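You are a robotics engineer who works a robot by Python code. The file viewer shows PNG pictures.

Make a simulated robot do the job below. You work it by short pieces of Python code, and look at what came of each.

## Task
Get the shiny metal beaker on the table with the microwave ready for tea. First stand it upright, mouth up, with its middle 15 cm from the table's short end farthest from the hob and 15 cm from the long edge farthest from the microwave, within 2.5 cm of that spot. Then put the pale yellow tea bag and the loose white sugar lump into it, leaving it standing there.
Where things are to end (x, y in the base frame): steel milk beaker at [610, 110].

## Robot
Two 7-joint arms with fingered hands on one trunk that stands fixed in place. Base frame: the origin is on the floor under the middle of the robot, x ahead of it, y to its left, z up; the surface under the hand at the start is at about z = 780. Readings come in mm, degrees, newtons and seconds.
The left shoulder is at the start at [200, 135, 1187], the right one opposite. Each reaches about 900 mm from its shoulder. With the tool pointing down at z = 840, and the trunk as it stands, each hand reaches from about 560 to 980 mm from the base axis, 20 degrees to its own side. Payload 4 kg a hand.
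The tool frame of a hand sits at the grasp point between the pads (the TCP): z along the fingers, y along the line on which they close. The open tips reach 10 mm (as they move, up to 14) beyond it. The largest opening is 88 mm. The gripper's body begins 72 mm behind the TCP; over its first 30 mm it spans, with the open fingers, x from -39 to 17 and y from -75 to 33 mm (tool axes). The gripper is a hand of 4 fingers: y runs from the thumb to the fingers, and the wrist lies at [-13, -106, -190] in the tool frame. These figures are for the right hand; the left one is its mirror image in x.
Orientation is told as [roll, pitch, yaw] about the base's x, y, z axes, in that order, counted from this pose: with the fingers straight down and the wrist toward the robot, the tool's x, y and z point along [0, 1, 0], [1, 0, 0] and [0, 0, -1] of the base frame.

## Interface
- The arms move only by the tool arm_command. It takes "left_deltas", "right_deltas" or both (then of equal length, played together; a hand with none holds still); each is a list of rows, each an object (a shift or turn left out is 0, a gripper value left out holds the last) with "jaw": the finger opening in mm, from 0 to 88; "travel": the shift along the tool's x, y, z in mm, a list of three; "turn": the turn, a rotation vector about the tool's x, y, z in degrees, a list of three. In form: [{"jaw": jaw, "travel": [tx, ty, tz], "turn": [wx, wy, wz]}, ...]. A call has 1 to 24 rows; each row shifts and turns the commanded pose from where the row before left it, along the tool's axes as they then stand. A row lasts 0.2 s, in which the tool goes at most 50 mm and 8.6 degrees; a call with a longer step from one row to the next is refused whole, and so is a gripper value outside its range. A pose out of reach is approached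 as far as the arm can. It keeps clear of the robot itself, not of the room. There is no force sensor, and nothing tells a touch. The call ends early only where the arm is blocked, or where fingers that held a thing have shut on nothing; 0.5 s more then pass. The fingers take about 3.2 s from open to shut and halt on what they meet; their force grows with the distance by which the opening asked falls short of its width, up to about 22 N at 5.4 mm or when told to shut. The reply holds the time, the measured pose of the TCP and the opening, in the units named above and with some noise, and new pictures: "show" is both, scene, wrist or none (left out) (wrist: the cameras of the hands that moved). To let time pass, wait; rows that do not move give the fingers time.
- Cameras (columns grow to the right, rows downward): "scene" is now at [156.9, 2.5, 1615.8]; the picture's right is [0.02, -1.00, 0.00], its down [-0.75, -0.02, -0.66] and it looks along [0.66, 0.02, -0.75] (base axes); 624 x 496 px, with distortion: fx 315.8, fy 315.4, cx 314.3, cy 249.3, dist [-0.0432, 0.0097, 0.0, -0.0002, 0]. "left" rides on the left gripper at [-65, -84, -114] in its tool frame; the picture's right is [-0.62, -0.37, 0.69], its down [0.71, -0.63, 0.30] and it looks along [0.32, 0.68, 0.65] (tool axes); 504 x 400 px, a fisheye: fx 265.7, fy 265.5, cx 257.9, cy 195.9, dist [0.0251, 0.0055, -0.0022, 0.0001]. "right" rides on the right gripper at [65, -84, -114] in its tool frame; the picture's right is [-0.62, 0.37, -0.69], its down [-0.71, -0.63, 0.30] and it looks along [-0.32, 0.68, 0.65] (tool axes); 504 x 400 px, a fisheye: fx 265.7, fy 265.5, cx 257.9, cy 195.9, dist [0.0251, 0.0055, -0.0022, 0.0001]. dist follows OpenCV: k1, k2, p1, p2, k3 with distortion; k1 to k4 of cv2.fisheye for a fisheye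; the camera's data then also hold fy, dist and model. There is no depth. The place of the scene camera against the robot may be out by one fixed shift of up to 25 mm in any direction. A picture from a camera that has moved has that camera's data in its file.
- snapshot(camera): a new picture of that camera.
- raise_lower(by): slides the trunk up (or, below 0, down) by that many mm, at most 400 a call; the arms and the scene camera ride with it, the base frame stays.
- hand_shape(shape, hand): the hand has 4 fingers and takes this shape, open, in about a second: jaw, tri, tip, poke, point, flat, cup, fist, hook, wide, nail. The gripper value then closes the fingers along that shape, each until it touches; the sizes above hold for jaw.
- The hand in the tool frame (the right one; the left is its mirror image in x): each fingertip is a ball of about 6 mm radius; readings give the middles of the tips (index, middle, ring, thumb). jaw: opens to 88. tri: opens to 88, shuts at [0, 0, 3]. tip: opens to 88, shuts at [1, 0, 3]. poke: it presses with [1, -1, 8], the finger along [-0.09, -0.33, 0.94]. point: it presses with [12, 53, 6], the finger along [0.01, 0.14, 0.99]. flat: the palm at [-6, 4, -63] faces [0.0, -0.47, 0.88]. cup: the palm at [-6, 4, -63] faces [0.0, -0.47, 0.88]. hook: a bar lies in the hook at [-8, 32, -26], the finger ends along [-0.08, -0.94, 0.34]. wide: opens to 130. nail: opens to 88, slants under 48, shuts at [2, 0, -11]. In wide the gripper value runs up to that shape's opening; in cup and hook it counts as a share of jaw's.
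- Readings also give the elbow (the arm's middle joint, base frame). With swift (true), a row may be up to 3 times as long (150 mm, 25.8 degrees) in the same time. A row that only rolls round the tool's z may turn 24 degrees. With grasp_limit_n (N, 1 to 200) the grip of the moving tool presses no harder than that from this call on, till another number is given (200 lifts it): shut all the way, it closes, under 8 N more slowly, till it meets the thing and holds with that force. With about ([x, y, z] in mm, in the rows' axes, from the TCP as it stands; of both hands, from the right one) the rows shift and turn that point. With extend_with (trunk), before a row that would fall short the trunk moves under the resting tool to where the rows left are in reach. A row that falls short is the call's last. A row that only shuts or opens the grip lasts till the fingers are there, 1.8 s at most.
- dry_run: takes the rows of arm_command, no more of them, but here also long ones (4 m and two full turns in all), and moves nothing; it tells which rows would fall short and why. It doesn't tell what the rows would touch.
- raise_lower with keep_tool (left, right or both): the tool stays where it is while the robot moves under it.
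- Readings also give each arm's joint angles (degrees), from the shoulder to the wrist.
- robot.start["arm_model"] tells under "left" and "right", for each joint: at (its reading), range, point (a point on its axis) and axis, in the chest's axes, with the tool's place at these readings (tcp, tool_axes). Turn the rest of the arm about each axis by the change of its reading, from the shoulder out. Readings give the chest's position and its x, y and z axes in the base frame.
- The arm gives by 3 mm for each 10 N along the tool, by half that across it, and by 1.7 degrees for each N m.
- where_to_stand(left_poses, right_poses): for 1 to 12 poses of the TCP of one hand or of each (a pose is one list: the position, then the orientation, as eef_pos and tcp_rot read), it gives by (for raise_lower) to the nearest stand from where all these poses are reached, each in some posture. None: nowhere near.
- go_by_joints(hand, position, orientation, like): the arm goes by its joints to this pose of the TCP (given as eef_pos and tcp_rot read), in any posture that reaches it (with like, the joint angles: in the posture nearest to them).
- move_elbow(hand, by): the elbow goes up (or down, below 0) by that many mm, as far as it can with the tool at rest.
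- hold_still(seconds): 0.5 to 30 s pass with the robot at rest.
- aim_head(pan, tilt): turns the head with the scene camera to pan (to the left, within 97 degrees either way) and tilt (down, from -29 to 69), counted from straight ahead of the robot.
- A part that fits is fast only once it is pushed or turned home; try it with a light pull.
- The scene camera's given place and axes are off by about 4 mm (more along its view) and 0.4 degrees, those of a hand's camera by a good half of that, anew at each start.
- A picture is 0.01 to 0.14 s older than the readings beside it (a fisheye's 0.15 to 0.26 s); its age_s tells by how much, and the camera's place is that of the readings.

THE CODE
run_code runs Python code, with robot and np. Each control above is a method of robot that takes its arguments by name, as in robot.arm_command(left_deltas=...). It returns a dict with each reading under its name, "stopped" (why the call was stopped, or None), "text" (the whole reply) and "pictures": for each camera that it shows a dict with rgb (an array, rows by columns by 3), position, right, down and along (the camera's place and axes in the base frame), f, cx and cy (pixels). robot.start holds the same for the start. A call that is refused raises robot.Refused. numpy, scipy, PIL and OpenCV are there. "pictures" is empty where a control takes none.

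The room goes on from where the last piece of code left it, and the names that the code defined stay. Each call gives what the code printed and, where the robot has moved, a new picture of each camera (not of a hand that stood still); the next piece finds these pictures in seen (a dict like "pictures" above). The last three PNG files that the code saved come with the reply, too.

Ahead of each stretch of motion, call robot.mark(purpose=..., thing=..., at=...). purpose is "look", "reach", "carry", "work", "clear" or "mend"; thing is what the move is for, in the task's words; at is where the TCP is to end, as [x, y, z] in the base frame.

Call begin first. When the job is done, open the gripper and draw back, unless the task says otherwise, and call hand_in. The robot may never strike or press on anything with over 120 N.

Request:
begin()

```text
The code runs in /workdir/runs/start0.
clock: 0.0
left_eef_pos: [327.3, 362.0, 1262.6]
left_tcp_rot: [0.0, 0.1, 0.0]
left_grip_width: 87.7
left_shape: jaw
left_fingertips: [[-5.4, 48.8, 2.5], [9.9, 49.6, 3.1], [23.3, 49.9, -0.4], [-0.1, -50.1, 0.2]]
left_joint angles: [10.6, -34.0, -48.9, 129.3, 7.6, 54.0, -62.1]
left_elbow: [17.4, 130.6, 1498.9]
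right_eef_pos: [565.0, 4.5, 1272.8]
right_tcp_rot: [0.0, 0.1, 0.0]
right_grip_width: 87.4
right_shape: jaw
right_fingertips: [[4.8, 48.8, 2.0], [-8.8, 49.7, 3.6], [-23.5, 49.8, 0.0], [0.2, -50.2, 1.2]]
right_joint angles: [-20.2, -9.5, 5.1, 121.5, -24.3, 36.3, 41.1]
right_elbow: [177.0, -140.6, 1546.2]
trunk travel left (down, up): [-642.0, 128.0]
chest position: [201.7, 0.6, 1186.2]
chest axes: [[1.0, 0.0004, -0.0008], [-0.0004, 1.0, -0.0002], [0.0008, 0.0002, 1.0]]
head pan, tilt: [1.3, 48.6]
at 0 s; pictures: scene, right, left
```

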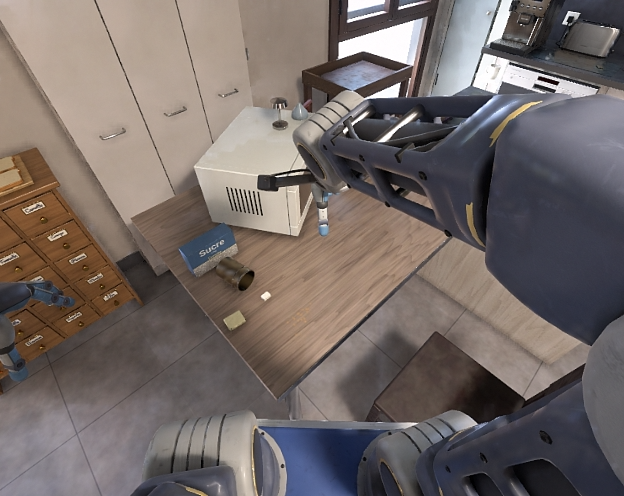

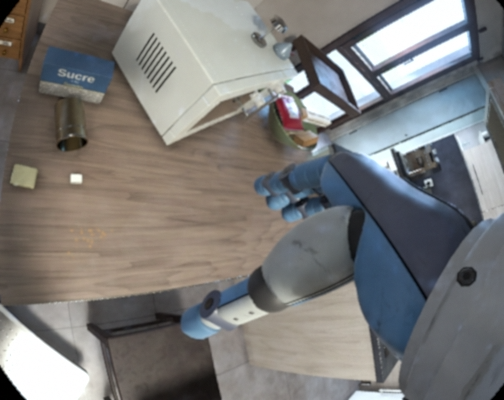

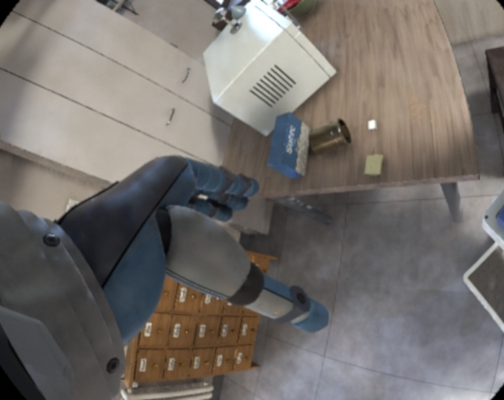

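```python
from PIL import Image
import cv2, json
S=robot.start
for k,v in S.items():
    if k not in('pictures','text'): print(k,v)
for c,p in S['pictures'].items():
    print(c,{k:v for k,v in p.items() if k!='rgb'})
def crop(p,box,name,s=6):
    im=Image.fromarray(p['rgb'] if isinstance(p,dict) else p).crop(box)
    im=im.resize((im.width*s,im.height*s),Image.BICUBIC); im.save(name)
P0=S['pictures']
crop(P0['scene'],(160,200,320,350),'a.png')
crop(P0['right'],(0,30,160,200),'b.png')
crop(P0['left'],(250,80,410,200),'c.png')
```

```text
stopped None
clock 0.0
left_eef_pos [327.3, 362.0, 1262.6]
left_tcp_rot [0.0, 0.1, 0.0]
left_grip_width 87.7
left_shape jaw
left_fingertips [[-5.4, 48.8, 2.5], [9.9, 49.6, 3.1], [23.3, 49.9, -0.4], [-0.1, -50.1, 0.2]]
left_joint angles [10.6, -34.0, -48.9, 129.3, 7.6, 54.0, -62.1]
left_elbow [17.4, 130.6, 1498.9]
right_eef_pos [565.0, 4.5, 1272.8]
right_tcp_rot [0.0, 0.1, 0.0]
right_grip_width 87.4
right_shape jaw
right_fingertips [[4.8, 48.8, 2.0], [-8.8, 49.7, 3.6], [-23.5, 49.8, 0.0], [0.2, -50.2, 1.2]]
right_joint angles [-20.2, -9.5, 5.1, 121.5, -24.3, 36.3, 41.1]
right_elbow [177.0, -140.6, 1546.2]
trunk travel left (down, up) [-642.0, 128.0]
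chest position [201.7, 0.6, 1186.2]
chest axes [[1.0, 0.0004, -0.0008], [-0.0004, 1.0, -0.0002], [0.0008, 0.0002, 1.0]]
head pan, tilt [1.3, 48.6]
arm_model {'left': {'at': [10.57, -33.97, -48.88, 129.35, 7.56, 54.0, -62.08], 'range': [[-124.0, 124.0], [-84.0, 118.0], [-147.0, 147.0], [2.0, 147.0], [-164.0, 164.0], [-115.0, 115.0], [-172.0, 172.0]], 'point': [[-0.8, 134.8, -149.5], [-0.9, 134.8, 0.5], [-60.4, 123.7, 90.1], [-184.4, 128.9, 312.8], [-123.7, 218.8, 320.5], [18.9, 374.2, 268.1], [61.1, 374.2, 212.3]], 'axis': [[-0.0008, -0.0002, 1.0], [-0.1834, 0.983, 0.0], [0.5499, 0.1026, -0.8289], [-0.7345, 0.532, -0.4214], [-0.6562, -0.715, 0.241], [-0.7053, 0.4677, -0.5327], [-0.6027, 0.0, 0.798]], 'slides': [False, False, False, False, False, False, False], 'tcp': [125.1, 361.6, 78.5], 'tool_axes': [[-0.0004, 1.0, -0.0003], [1.0, 0.0004, 0.0011], [0.0011, -0.0003, -1.0]]}, 'right': {'at': [-20.18, -9.45, 5.11, 121.51, -24.35, 36.25, 41.11], 'range': [[-124.0, 124.0], [-84.0, 118.0], [-147.0, 147.0], [2.0, 147.0], [-164.0, 164.0], [-115.0, 115.0], [-172.0, 172.0]], 'point': [[-0.8, -135.2, -149.6], [-0.9, -135.2, 0.4], [-17.7, -141.4, 107.1], [-23.8, -140.1, 362.0], [74.6, -93.8, 357.9], [257.3, -9.1, 276.3], [299.5, -9.0, 220.4]], 'axis': [[0.0008, 0.0002, -1.0], [-0.345, 0.9386, -0.0001], [-0.1549, -0.0568, 0.9863], [-0.426, 0.9046, -0.0148], [0.8409, 0.3899, -0.3753], [-0.5257, 0.7531, -0.3956], [0.6022, 0.001, -0.7984]], 'slides': [False, False, False, False, False, False, False], 'tcp': [363.3, 3.7, 86.5], 'tool_axes': [[-0.001, 1.0, 0.0005], [1.0, 0.001, 0.0004], [0.0004, 0.0005, -1.0]]}}
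scene {'position': array([ 156.9,    2.5, 1615.8]), 'right': array([ 2.330e-02, -9.997e-01,  2.000e-04]), 'down': array([-0.7505, -0.0176, -0.6606]), 'along': array([ 0.6605,  0.0153, -0.7507]), 'f': 315.8, 'cx': 314.3, 'cy': 249.3, 'fy': 315.4, 'dist': array([-0.0432,  0.0097,  0.    , -0.0002,  0.    ]), 'model': 'radial', 'age_s': 0.025}
right {'position': array([ 480.9,   68.8, 1384.7]), 'right': array([ 0.3707, -0.6191,  0.6923]), 'down': array([-0.6282, -0.7162, -0.304 ]), 'along': array([ 0.684 , -0.3222, -0.6544]), 'f': 265.7, 'cx': 257.9, 'cy': 195.9, 'fy': 265.5, 'dist': array([ 0.0251,  0.0055, -0.0022,  0.0001]), 'model': 'fisheye', 'age_s': 0.181}
left {'position': array([ 242.1,  297.9, 1378.1]), 'right': array([-0.3675, -0.6219, -0.6916]), 'down': array([-0.6322,  0.7124, -0.3048]), 'along': array([ 0.6822,  0.3252, -0.6548]), 'f': 265.7, 'cx': 257.9, 'cy': 195.9, 'fy': 265.5, 'dist': array([ 0.0251,  0.0055, -0.0022,  0.0001]), 'model': 'fisheye', 'age_s': 0.195}
at 0 s; pictures: a.png, b.png, c.png
```

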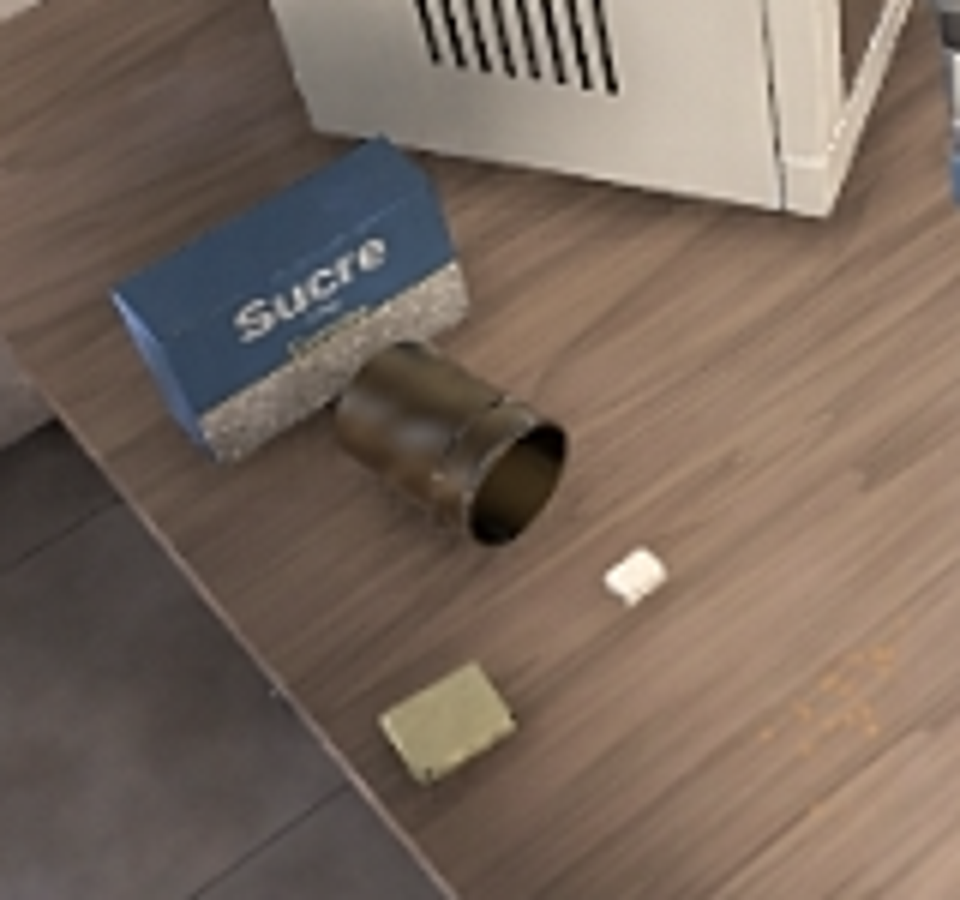

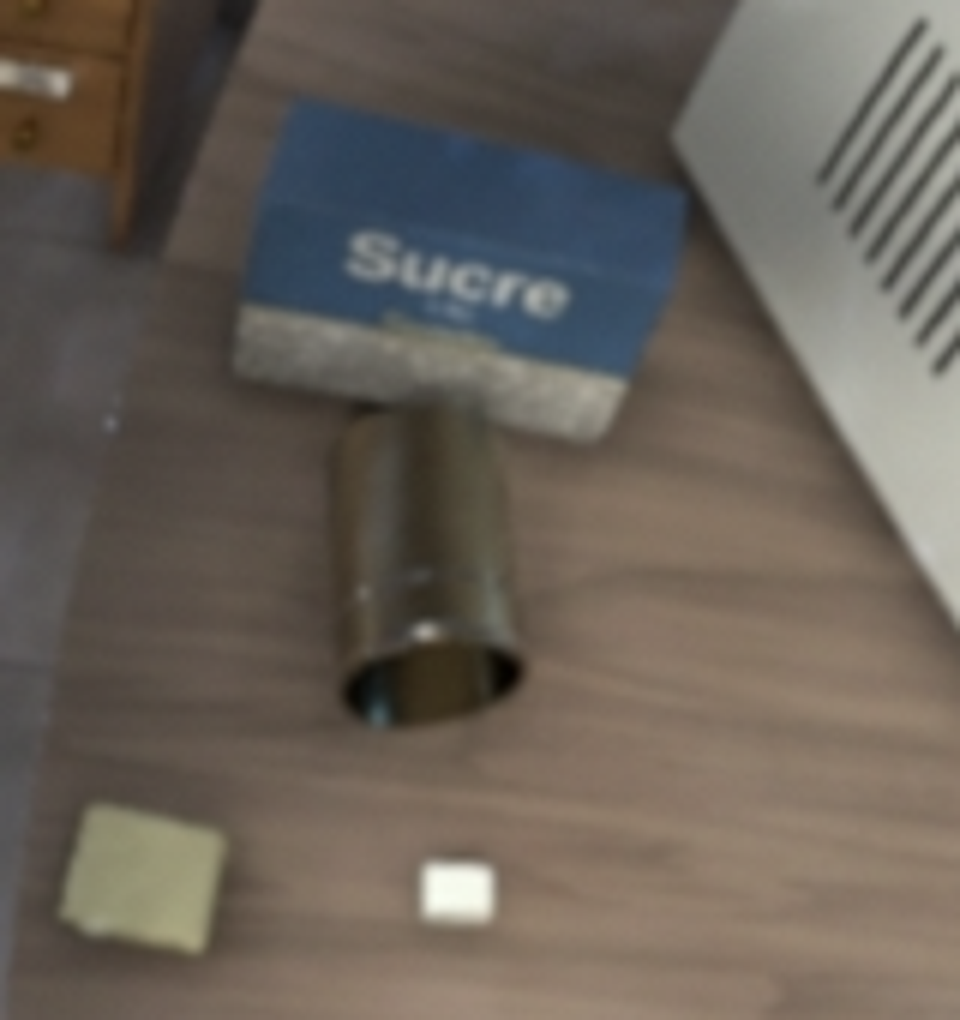

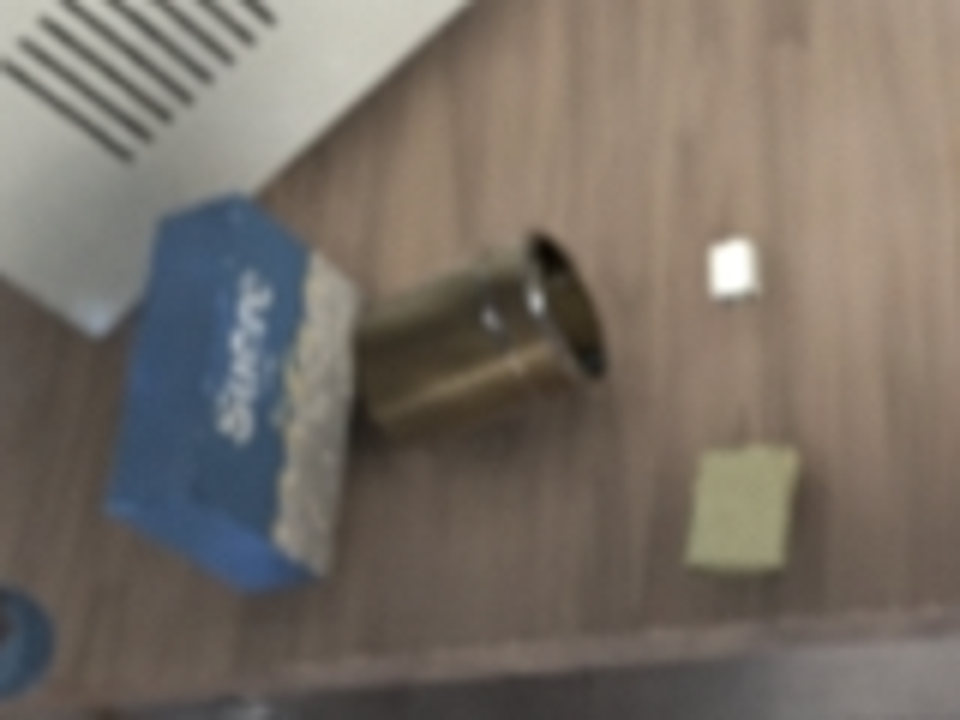

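```python
np.set_printoptions(precision=1,suppress=True,linewidth=150)
from scipy.spatial.transform import Rotation as Ro, Slerp
from scipy.optimize import least_squares
def Kof(p): return np.array([[p['f'],0,p['cx']],[0,p['fy'],p['cy']],[0,0,1.]])
def Rof(p): return np.array([p['right'],p['down'],p['along']]).T
def ray(p,uv):
    a=np.array(uv,float).reshape(1,1,2)
    if p['model']=='fisheye': n=cv2.fisheye.undistortPoints(a,Kof(p),np.array(p['dist'],float))
    else: n=cv2.undistortPoints(a,Kof(p),np.array(p['dist'],float))
    d=Rof(p)@np.r_[n.ravel(),1]; return np.array(p['position'],float),d/np.linalg.norm(d)
def onz(p,uv,z=780):
    o,d=ray(p,uv); return o+d*(z-o[2])/d[2]
def proj(p,X):
    X=np.array(X,float).reshape(-1,3); c=(X-p['position'])@Rof(p)
    if p['model']=='fisheye':
        r=np.hypot(c[:,0],c[:,1]); th=np.arctan2(r,c[:,2]); k=p['dist']
        td=th*(1+k[0]*th**2+k[1]*th**4+k[2]*th**6+k[3]*th**8)
        return np.c_[p['f']*td*c[:,0]/r+p['cx'],p['fy']*td*c[:,1]/r+p['cy']]
    return cv2.projectPoints(c,np.zeros(3),np.zeros(3),Kof(p),np.array(p['dist'],float))[0].reshape(-1,2)
def tri(*obs):
    A=np.zeros((3,3));b=np.zeros(3);rs=[ray(p,uv) for p,uv in obs]
    for o,d in rs:
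        M=np.eye(3)-np.outer(d,d);A+=M;b+=M@o
    X=np.linalg.solve(A,b)
    return X,np.array([np.linalg.norm(np.cross(X-o,d)) for o,d in rs])
def U(box,s=6): return lambda x,y:(box[0]+x/s-.5,box[1]+y/s-.5)
us,ur,ul=U((160,200)),U((0,30)),U((250,80))
sc,rc,lc=P0['scene'],P0['right'],P0['left']
pts={'sugar':(us(636,575),ur(457,891),ul(733,268)),
'teaC':(us(448,721),ur(143,877),ul(742,508)),
'tea1':(us(474,660),ur(226,830),ul(703,452)),
'tea2':(us(517,720),ur(202,953),ul(801,447)),
'tea3':(us(424,783),ur(60,915),ul(782,568)),
'tea4':(us(379,718),ur(93,802),ul(686,568)),
'mouth':(us(518,483),ur(433,682),ul(565,305)),
'boxTLfar':(us(111,288),ur(297,97),ul(108,510)),
'boxTRfar':(us(382,137),ur(688,190),ul(160,213)),
'boxBLnear':(us(222,463),ur(235,374),ul(326,576)),
'boxBRnear':(us(468,315),ur(600,441),ul(360,290)),
'mw':(us(315,130),ur(672,135),ul(98,338)),
}
for k,(a,b,c) in pts.items():
    print(k,*tri((sc,a),(rc,b),(lc,c)),'| hands',*tri((rc,b),(lc,c)),'| z785',onz(sc,a,785),onz(rc,b,785),onz(lc,c,785))
print('corner',onz(sc,(277,399)),onz(lc,(480,175)),onz(rc,(2,304)))
print(onz(sc,(131,218)),onz(sc,(450,236)))
crop(sc,(100,80,480,430),'a.png',3)
crop(rc,(0,0,504,400),'b.png',2)
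crop(lc,(0,0,504,400),'c.png',2)
```

```text
sugar [702.8 179.2 781.2] [12.4  8.1  7. ] | hands [695.8 184.4 799.5] [0.8 0.8] | z785 [693.4 166.7 785. ] [700.5 186.6 785. ] [708. 182. 785.]
teaC [612.3 260.8 783.9] [11.8  7.7  6. ] | hands [608.5 264.3 798.5] [0.6 0.6] | z785 [606.4 248.6 785. ] [611.  268.4 785. ] [617.6 264.  785. ]
tea1 [647.4 254.2 783.6] [11.9  8.1  5.5] | hands [642.9 257.8 798.4] [0. 0.] | z785 [640.9 241.9 785. ] [646.6 262.1 785. ] [652.2 256.9 785. ]
tea2 [611.5 224.9 785.1] [10.1  7.1  4.8] | hands [607.5 228.7 798.5] [0.4 0.4] | z785 [607.9 214.7 785. ] [610.1 232.1 785. ] [616.4 227.3 785. ]
tea3 [579.4 268.2 782.8] [13.5  9.6  5.3] | hands [575.8 272.3 798.7] [0.6 0.6] | z785 [573.  253.9 785. ] [578.4 277.6 785. ] [583.1 271.3 785. ]
tea4 [614.8 296.3 781.3] [12.   7.8  5.5] | hands [611.5 299.4 795. ] [0.1 0.1] | z785 [607.1 282.9 785. ] [613.6 303.2 785. ] [617.8 299.4 785. ]
mouth [739.9 243.7 809.4] [12.9  7.5  7.6] | hands [733.5 247.9 824.2] [1.6 1.6] | z785 [750.3 237.7 785. ] [749.8 259.  785. ] [770.1 245.4 785. ]
boxTLfar [801.6 456.5 889.6] [14.1  7.4  6.7] | hands [801.1 461.8 894.6] [0.2 0.2] | z785 [885.  503.2 785. ] [873.  549.9 785. ] [927.6 498.7 785. ]
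boxTRfar [919.  338.5 891.1] [15.4  8.9  6.6] | hands [916.1 343.4 899.4] [0.7 0.7] | z785 [1016.5  369.2  785. ] [1019.6  408.9  785. ] [1075.8  353.8  785. ]
boxBLnear [768.1 419.9 779.8] [13.8  7.6  6.6] | hands [764.3 423.8 788.7] [0.6 0.6] | z785 [759.4 402.2 785. ] [765.6 425.5 785. ] [768.2 425.  785. ]
boxBRnear [887.2 303.7 777. ] [14.6  8.   7.5] | hands [881.1 307.3 790.5] [0.5 0.5] | z785 [869.  286.8 785. ] [884.3 309.1 785. ] [887.7 307.7 785. ]
mw [1025.1  428.6  791.9] [16.6  9.2  7.6] | hands [1020.9  433.9  800.5] [0.2 0.2] | z785 [1022.1  413.6  785. ] [1035.4  443.7  785. ] [1041.5  437.5  785. ]
corner [390.2 101.2 780. ] [395.6 116.  780. ] [396.6 116.5 780. ]
[1039.1  742.   780. ] [ 969.5 -479.9  780. ]
at 0 s; pictures: a.png, b.png, c.png
```

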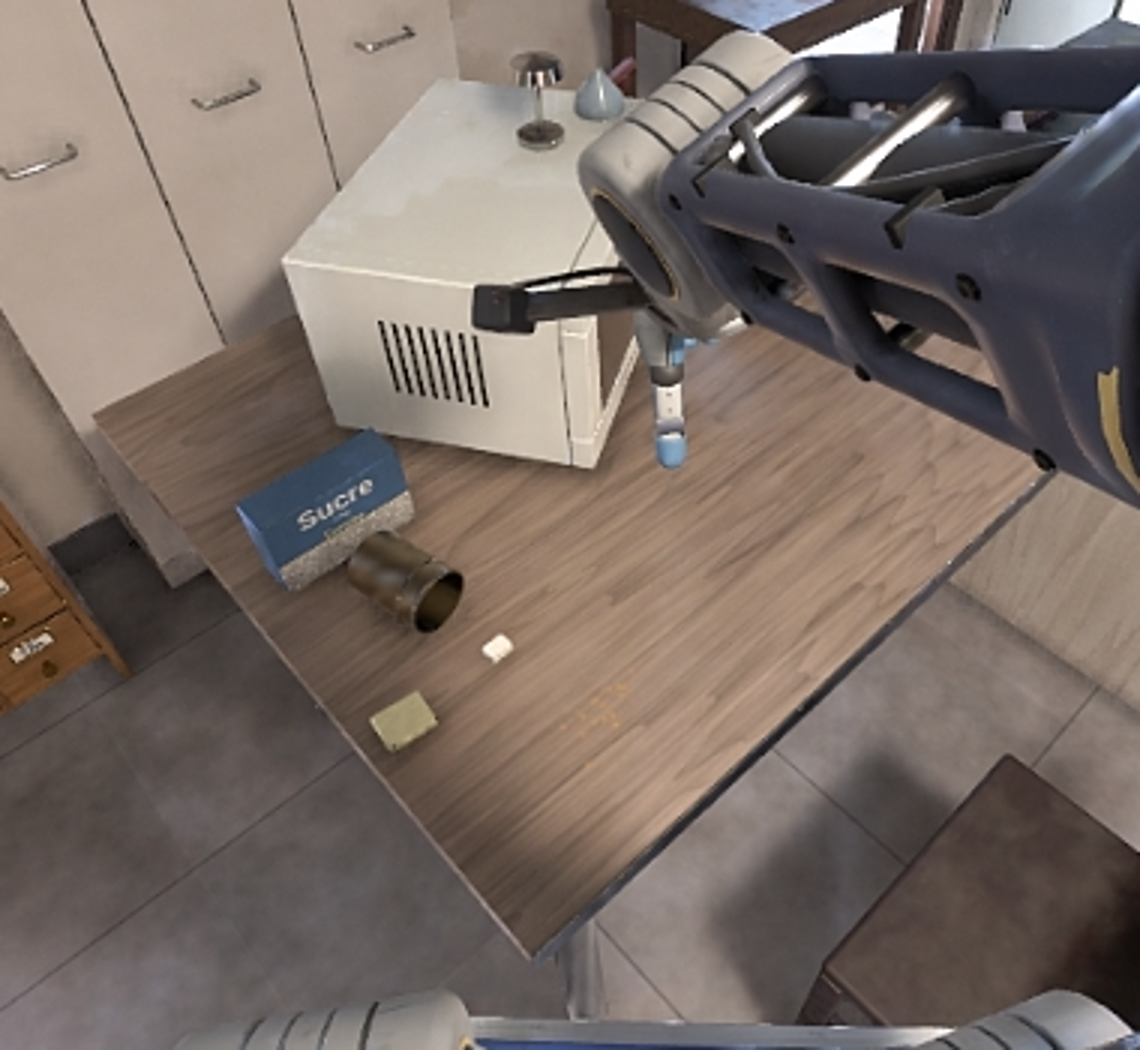

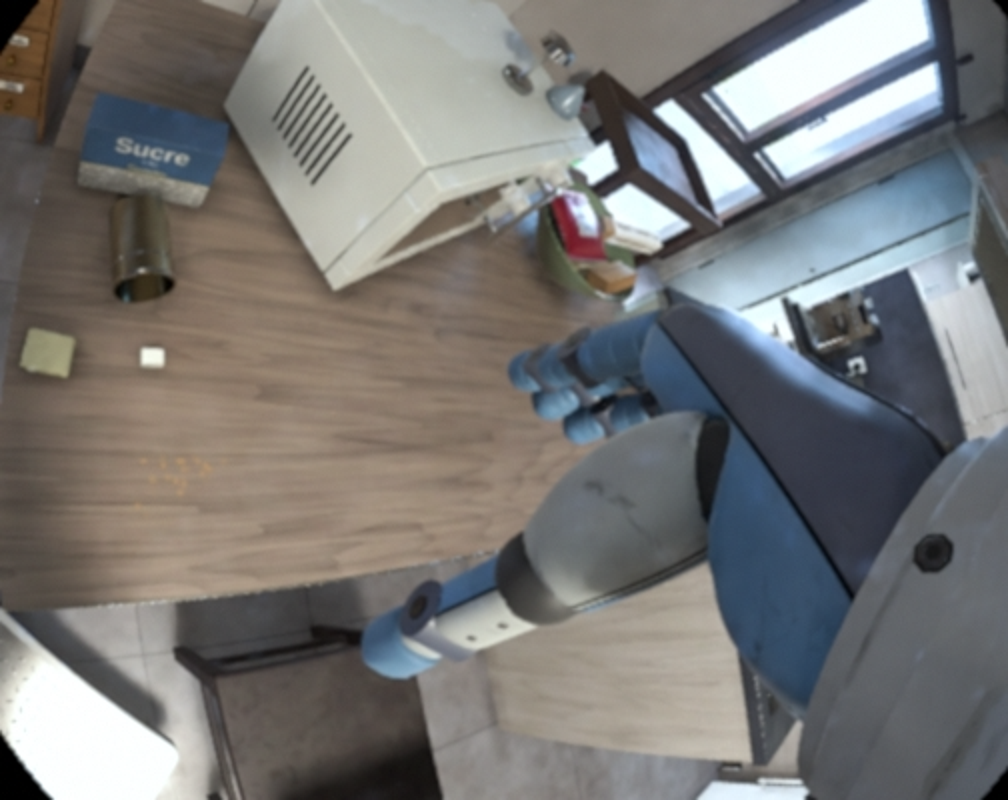

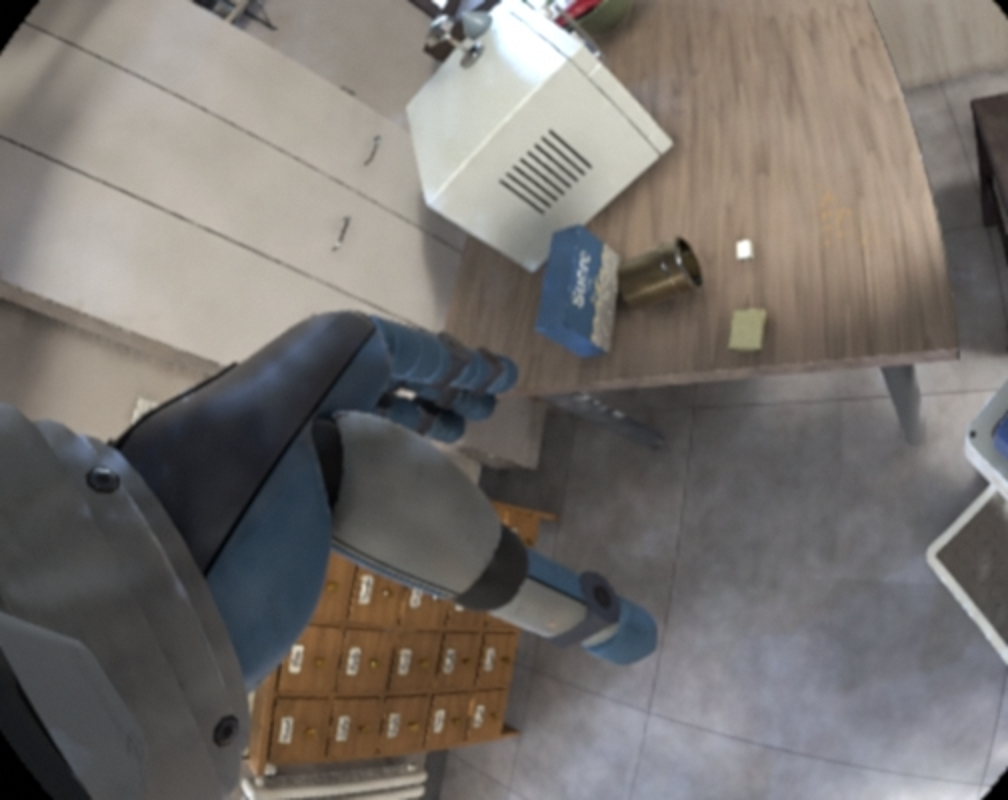

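```python
def avgsnap(c,n=6):
    ps=[robot.snapshot(camera=c) for i in range(n)]
    ck=ps[-1].get('clock')
    ps=[p['pictures'][c] for p in ps]
    p=dict(ps[0]); p['rgb']=np.mean([q['rgb'] for q in ps],0).round().astype(np.uint8)
    for k in('position','right','down','along'): p[k]=np.mean([q[k] for q in ps],0)
    print(c,ck,np.std([q['position'] for q in ps],0),p['position'])
    return p
sc,rc,lc=avgsnap('scene'),avgsnap('right'),avgsnap('left')
crop(sc,(200,245,290,340),'a.png',10)
crop(rc,(5,90,100,195),'b.png',10)
crop(lc,(300,105,395,185),'c.png',10)
```

```text
scene None [0. 0. 0.] [ 156.9    2.5 1615.8]
right None [0. 0. 0.] [ 480.9   68.8 1384.7]
left None [0. 0. 0.] [ 242.1  297.9 1378.1]
at 0 s; pictures: a.png, b.png, c.png
```

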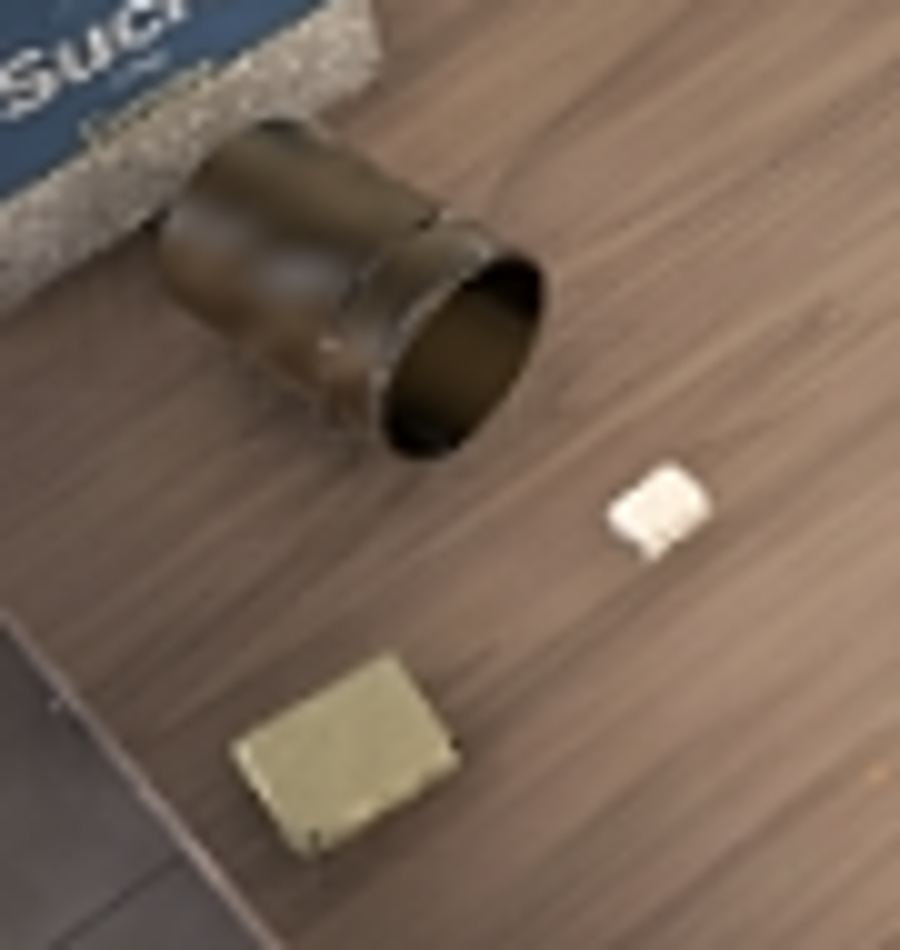

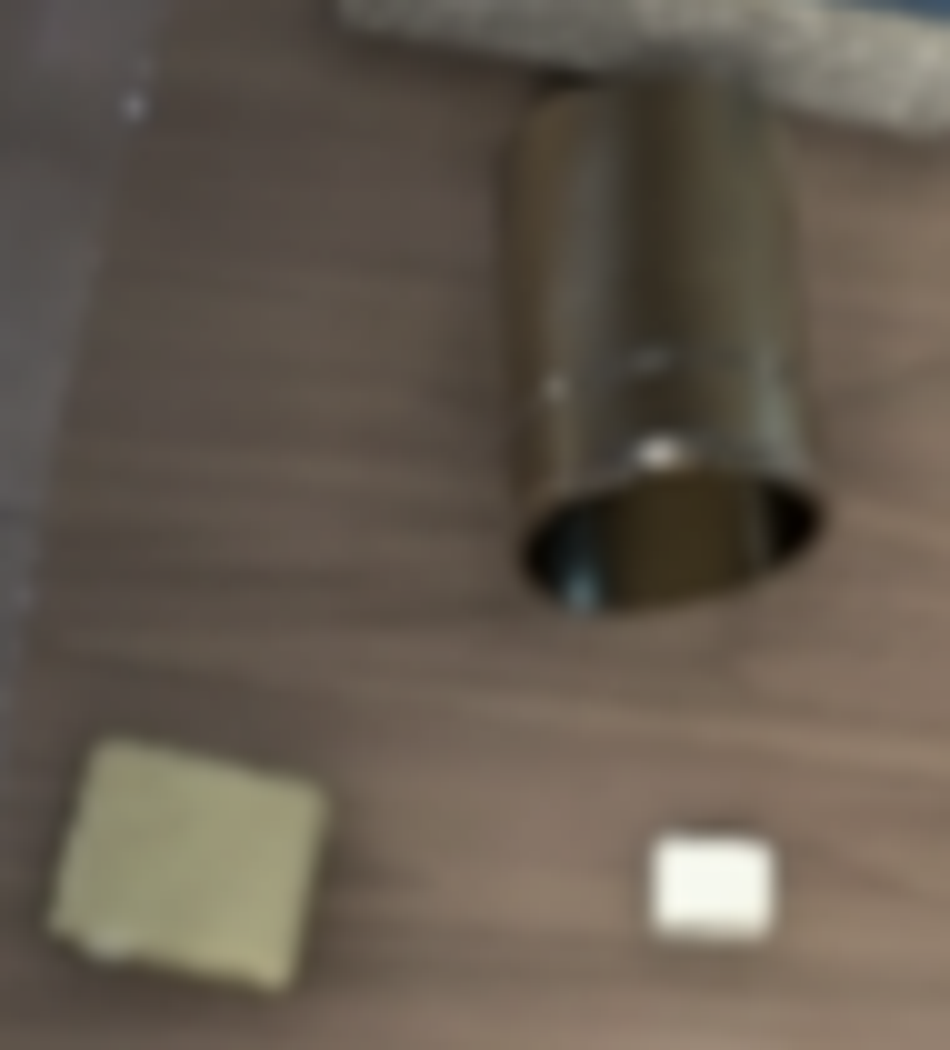

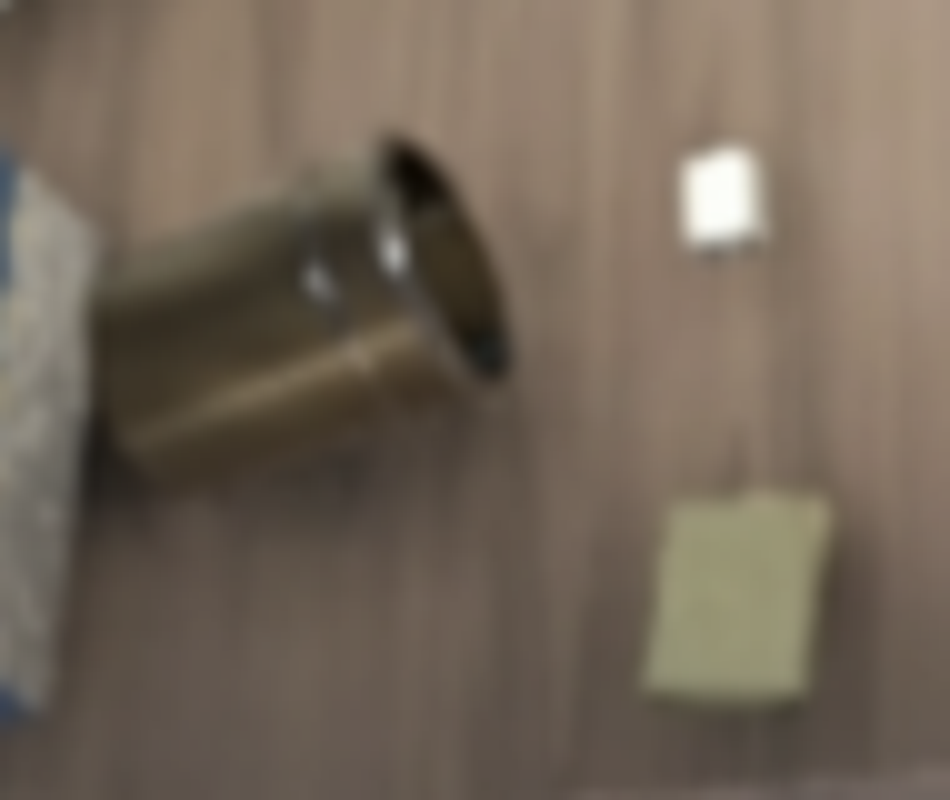

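```python
def adj(p,d):
    q=dict(p); q['position']=np.array(p['position'])+d[:3]
    Rm=Ro.from_rotvec(np.radians(d[3:6])).as_matrix()@Rof(p)
    q['right'],q['down'],q['along']=Rm.T; return q
us10,ur10,ul10=U((200,245),10),U((5,90),10),U((300,105),10)
us3=U((100,80),3);u2=U((0,0),2)
pts['corner']=(us3(533,960),None,u2(957,350))
pts['mw2']=(us3(594,467),u2(335,291),u2(673,145))
pts['mw3']=(us3(283,261),None,u2(427,205))
pts['sugar']=(us10(660,508),ur10(712,885),ul10(722,198))
names=list(pts)
X0=np.array([tri(*[(c,o) for c,o in zip((sc,rc,lc),pts[k]) if o is not None])[0] for k in names])
def res(v):
    cams=[adj(c,v[6*i:6*i+6]) for i,c in enumerate((sc,rc,lc))]
    X=v[18:].reshape(-1,3); r=[]
    for k,x in zip(names,X):
        for c,o in zip(cams,pts[k]):
            if o is not None: r+=list((proj(c,x)[0]-o)/0.6)
        if k in('corner','boxBLnear','boxBRnear'): r.append((x[2]-780)/4)
    r+=list(v[:3]/14)+list(v[3:6]/.3)+list(v[6:9]/2)+list(v[9:12]/.25)+list(v[12:15]/2)+list(v[15:18]/.25)
    return np.array(r)
so=least_squares(res,np.r_[np.zeros(18),X0.ravel()],loss='soft_l1')
print(so.cost,so.x[:18].reshape(3,6).round(2).tolist())
for k,x in zip(names,so.x[18:].reshape(-1,3)): print(k,x)
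dS=so.x[:6]
sca,rca,lca=[adj(c,so.x[6*i:6*i+6]) for i,c in enumerate((sc,rc,lc))]
def circ(c,n,r,N=90):
    n=np.array(n,float);n/=np.linalg.norm(n)
    a=np.cross(n,[0.123,0.2,1]);a/=np.linalg.norm(a);b=np.cross(n,a)
    t=np.linspace(0,2*np.pi,N)
    return np.array(c)+r*(np.outer(np.cos(t),a)+np.outer(np.sin(t),b))
def dpoly(P,q):
    a,b=P[:-1],P[1:];d=b-a;t=np.clip(((q-a)*d).sum(1)/np.maximum((d*d).sum(1),1e-9),0,1)
    return np.linalg.norm(a+d*t[:,None]-q,axis=1).min()
rim=[(sca,[us10(*x) for x in[(515,250),(547,290),(530,360),(485,425),(425,463),(378,415),(400,340),(450,280)]]),
(rca,[ur10(*x) for x in[(518,555),(590,614),(700,600),(790,560),(826,515),(770,470),(660,462),(570,497)]]),
(lca,[ul10(*x) for x in[(390,133),(450,190),(495,280),(512,360),(490,385),(440,335),(395,255),(374,175)]])]
def rr(v):
    n=[np.cos(np.radians(v[3])),np.sin(np.radians(v[3])),v[5]]
    C=circ(v[:3],n,v[4]); return [dpoly(proj(c,C),np.array(q)) for c,qs in rim for q in qs]+[v[5]/0.03]
s2=least_squares(rr,[738,250,815,55,33,0]);print(s2.x,s2.cost)
from PIL import ImageDraw
def overlay(p,box,name,curves,s=6):
    im=Image.fromarray(p['rgb']).crop(box); im=im.resize((im.width*s,im.height*s),Image.BICUBIC)
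    d=ImageDraw.Draw(im)
    for C in curves:
        uv=(proj(p,C)+.5-np.array(box[:2]))*s
        if len(uv)==1: x,y=uv[0]; d.ellipse([x-3,y-3,x+3,y+3],outline=(255,0,0))
        else: d.line([tuple(x) for x in uv],fill=(0,255,0))
    im.save(name)
v=s2.x;ax=np.array([np.cos(np.radians(v[3])),np.sin(np.radians(v[3])),0])
cur=[circ(v[:3]+ax*L,ax,v[4]) for L in(0,60,120)]
overlay(sca,(200,245,290,340),'a.png',cur,8);overlay(rca,(5,80,100,195),'b.png',cur,8);overlay(lca,(295,105,395,185),'c.png',cur,8)
```

```text
9.693355929780143 [[1.98, 11.53, 9.34, 0.1, -0.11, 0.25], [0.58, -0.11, -0.72, -0.16, -0.01, -0.06], [-0.63, -0.07, 0.28, 0.02, 0.14, -0.12]]
sugar [698.4 182.9 792.4]
teaC [610.1 263.7 792.9]
tea1 [644.8 257.2 792.8]
tea2 [608.9 228.  794.3]
tea3 [577.5 271.5 791.8]
tea4 [613.  299.2 789.1]
mouth [735.7 246.6 818.8]
boxTLfar [804.  462.1 890.1]
boxTRfar [919.2 342.7 894.6]
boxBLnear [768.7 424.5 781.4]
boxBRnear [886.4 307.6 781.5]
mw [1026.   433.4  794.2]
corner [396.8 116.7 778.1]
mw2 [959.4  98.5 791.7]
mw3 [1026.4  432.5 1040.4]
[736.6 246.7 816.4  58.   37.   -0. ] 2.2862839709023692
at 0 s; pictures: a.png, b.png, c.png
```

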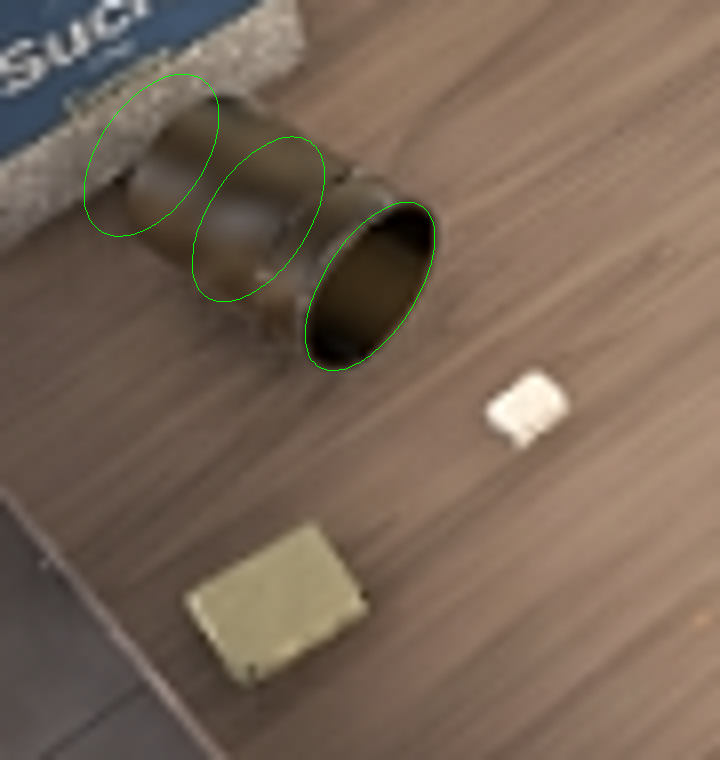

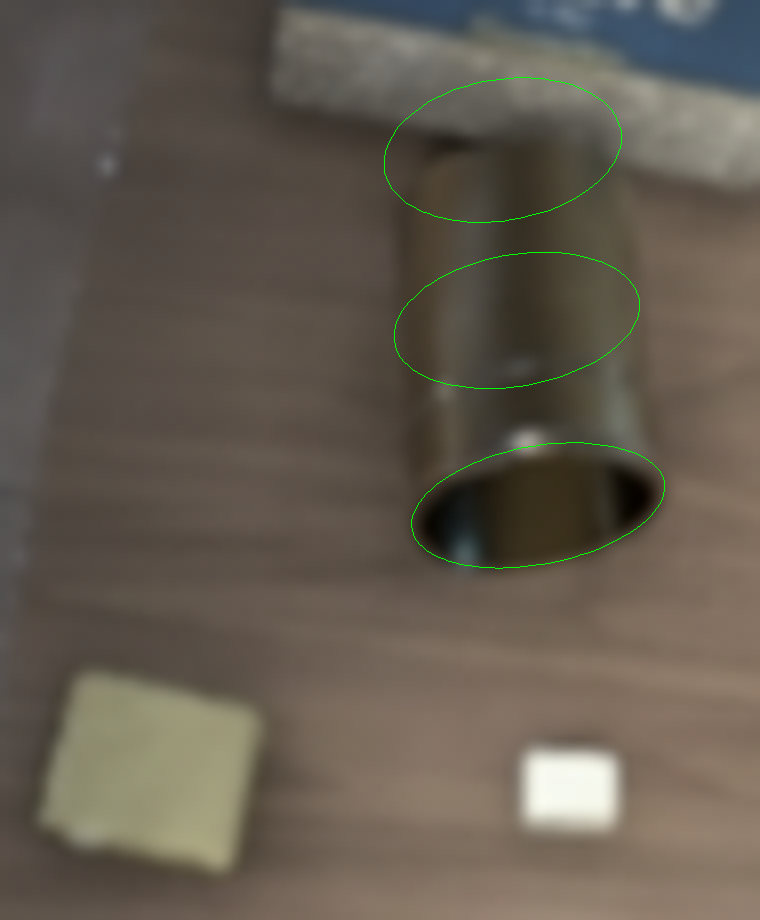

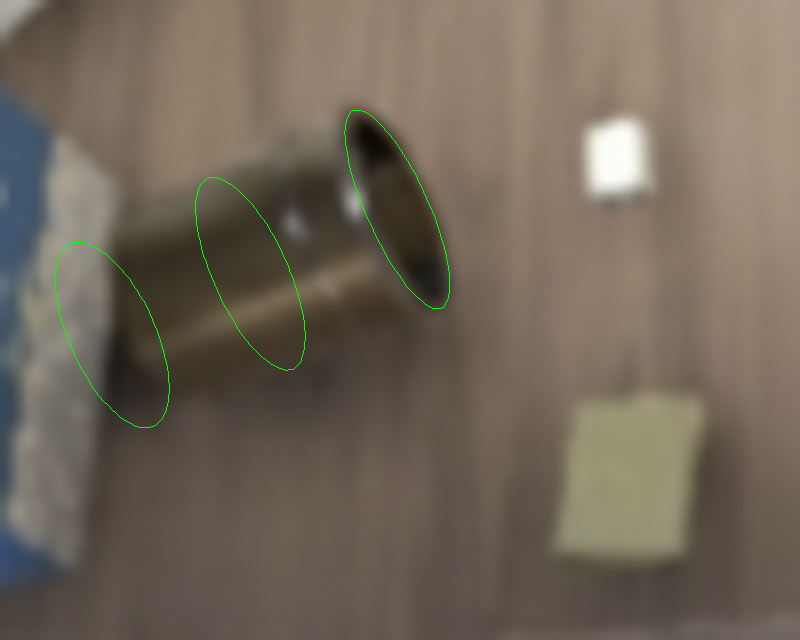

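```python
R0=np.array([[0,1,0],[1,0,0],[0,0,-1.]]).T
def rpy2R(r): return Ro.from_euler('xyz',r,degrees=True).as_matrix()@R0
def R2rpy(R): return Ro.from_matrix(R@R0.T).as_euler('xyz',degrees=True)
def rot(axis,deg): a=np.array(axis,float); return Ro.from_rotvec(a/np.linalg.norm(a)*np.radians(deg)).as_matrix()
def hd(d): return np.array([np.cos(np.radians(d)),np.sin(np.radians(d)),0])
Z=np.array([0,0,1.])
def pose(r,h='left'): return np.array(r[h+'_eef_pos'],float),rpy2R(r[h+'_tcp_rot'])
from scipy.ndimage import gaussian_filter1d
def path(wps,vmax=42,wmax=7.8,smooth=0.8,ramp=2.0):
    # wps: list of (p,R); returns poses, corners rounded, eased at both ends
    seg=[max(np.linalg.norm(b[0]-a[0])/vmax,np.degrees(Ro.from_matrix(a[1].T@b[1]).magnitude())/wmax,1e-3) for a,b in zip(wps,wps[1:])]
    T=np.r_[0,np.cumsum(seg)];t=np.linspace(0,T[-1],600);dt=t[1]
    P=np.array([np.interp(t,T,[w[0][i] for w in wps]) for i in range(3)]).T
    Q=Slerp(T,Ro.from_matrix([w[1] for w in wps]))(np.clip(t,0,T[-1])).as_quat()
    for i in range(1,len(Q)):
        if Q[i]@Q[i-1]<0:Q[i]*=-1
    A=np.c_[P,Q]
    if len(wps)>2:
        B=np.r_[2*A[0]-A[:0:-1],A,2*A[-1]-A[-2::-1]];A=gaussian_filter1d(B,smooth/dt,axis=0,mode='nearest')[599:1199]
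    n=int(np.ceil(T[-1]+ramp));k=np.arange(n)+.5
    v=np.minimum(1,np.minimum(k,n-k)/ramp);s=np.cumsum(v)/v.sum()*T[-1]
    out=[]
    for x in s:
        a=np.array([np.interp(x,t,A[:,i]) for i in range(7)]);out.append((a[:3],Ro.from_quat(a[3:]).as_matrix()))
    out[-1]=(np.array(wps[-1][0],float),wps[-1][1]);return out
def rows(start,poses,jaw=None):
    out=[];p,R=start
    for q,Q in poses:
        out.append({'travel':(R.T@(q-p)).tolist(),'turn':np.degrees(Ro.from_matrix(R.T@Q).as_rotvec()).tolist()});p,R=q,Q
    if jaw is not None:
        if np.isscalar(jaw): out[0]['jaw']=float(jaw)
        else:
            for i,j in jaw.items(): out[i]['jaw']=float(j)
    return out
AM=S['arm_model']['left'];CH=np.array(S['chest position'])
def fk(q,AM=AM):
    Rm=np.eye(3);t=np.zeros(3);J=[]
    for a,p,ax,qq in zip(AM['at'],AM['point'],AM['axis'],q):
        p=np.array(p);J.append(Rm@p+t+CH);Ri=rot(ax,qq-a);t=Rm@(p-Ri@p)+t;Rm=Rm@Ri
    return Rm@np.array(AM['tcp'])+t+CH,Rm@np.array(AM['tool_axes']).T,np.array(J)
def ik(ps,q0):
    lo,hi=np.array(AM['range']).T
    def f(q):
        p,R,_=fk(q);return np.r_[p-ps[0],300*Ro.from_matrix(R.T@ps[1]).as_rotvec(),0.05*(q-q0)]
    s=least_squares(f,np.clip(q0,lo+.1,hi-.1),bounds=(lo,hi));return s.x,np.linalg.norm(s.fun[:6])
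cmd=pose(S)
th=57;a=22
bax=hd(th);mouth=np.array([736.6,246.7,816.4])
Rg=rot(Z,th-90)@R0@rot([0,1,0],a)
print(Rg.round(2).tolist())
pg=mouth+bax*50-3*Z
pre=(pg-Rg[:,2]*100,Rg)
p1=path([cmd,pre]);print(len(p1))
q=np.array(S['left_joint angles'])
for x in p1+[(pg,Rg)]:q,e=ik(x,q)
print('grasp',q,e,fk(q)[2][[3,5]]);qg=q
for yw in(0,20,40,60):
    Rp=rot(Z,yw)@Rg@rot([0,1,0],-90)
    p2=path([(pg,Rg),(pg+Z*70-bax*15,Rg),(np.array([610,110,870.]),Rp),(np.array([610,110,835.]),Rp)])
    q=qg
    for x in p2:q,e=ik(x,q)
    print(yw,len(p2),Rp[:,2].round(2).tolist(),Rp[:,0].round(2).tolist(),q,round(e,1),fk(q)[2][[3,5]].round().tolist())
    print(robot.dry_run(left_deltas=rows(cmd,[pre,(pg,Rg)]+p2[::2]+p2[-1:]))['text'])
```

```text
[[0.5, 0.84, 0.2], [0.78, -0.54, 0.31], [0.37, 0.0, -0.93]]
16
grasp [-124.   -84.  -130.1   97.    30.8  -23.5 -130.4] 1.66512977809954 [[ 426.1  418.7 1200.9]
 [ 641.4  297.4  994.9]]
0 17 [-0.5, -0.78, -0.37] [0.2, 0.31, -0.93] [-116.4  -84.  -125.   119.6  133.3  -12.2 -172. ] 147.0 [[388.0, 445.0, 1203.0], [558.0, 241.0, 1022.0]]
left hand would fall short: row 6, 7, 8, 9, 10, 11, 12 (row 6: joint 2, 7 at its end (1 is at the shoulder); short by 17.0 mm and 8.0 degrees; another posture of the arm reaches the last pose; with extend_with the robot looks for a place from which the rows are in reach)
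left fingertips at the last pose, as now bent (base frame): [[649.0, 80.0, 842.0], [652.0, 83.0, 829.0], [656.0, 90.0, 817.0], [567.0, 136.0, 838.0]]
20 17 [-0.21, -0.9, -0.37] [0.08, 0.37, -0.93] [-123.9  -84.  -147.   106.    60.8   36.9  -94.7] 24.0 [[419.0, 424.0, 1194.0], [549.0, 307.0, 924.0]]
left hand would fall short: row 7, 8, 9, 10, 11, 12 (row 7: joint 2, 7 at its end (1 is at the shoulder); short by 6.0 mm and 4.0 degrees; another posture of the arm reaches the last pose; with extend_with the robot looks for a place from which the rows are in reach)
left fingertips at the last pose, as now bent (base frame): [[657.0, 95.0, 842.0], [659.0, 99.0, 829.0], [661.0, 107.0, 817.0], [561.0, 120.0, 837.0]]
40 17 [0.11, -0.92, -0.37] [-0.05, 0.37, -0.93] [-119.8  -84.  -147.   118.5  -77.9  -36.3   49.9] 32.0 [[398.0, 439.0, 1194.0], [493.0, 278.0, 932.0]]
left hand would fall short: row 8, 10, 11, 12 (row 8: joint 2 at its end (1 is at the shoulder); short by 14.0 mm and 6.0 degrees; another posture of the arm reaches the last pose; with extend_with the robot looks for a place from which the rows are in reach)
left fingertips at the last pose, as now bent (base frame): [[659.0, 112.0, 842.0], [659.0, 116.0, 828.0], [658.0, 124.0, 817.0], [560.0, 103.0, 837.0]]
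60 18 [0.42, -0.83, -0.37] [-0.17, 0.33, -0.93] [-121.5  -84.  -147.   129.   -44.4  -52.6   27. ] 48.3 [[407.0, 433.0, 1194.0], [456.0, 230.0, 949.0]]
left hand would fall short: row 11, 12 (row 11: joint 2, 3 at its end (1 is at the shoulder); short by 35.0 mm and 9.0 degrees; another posture of the arm reaches the last pose; with extend_with the robot looks for a place from which the rows are in reach)
left fingertips at the last pose, as now bent (base frame): [[655.0, 129.0, 842.0], [654.0, 133.0, 828.0], [651.0, 140.0, 817.0], [566.0, 86.0, 837.0]]
at 0 s; pictures: scene
```

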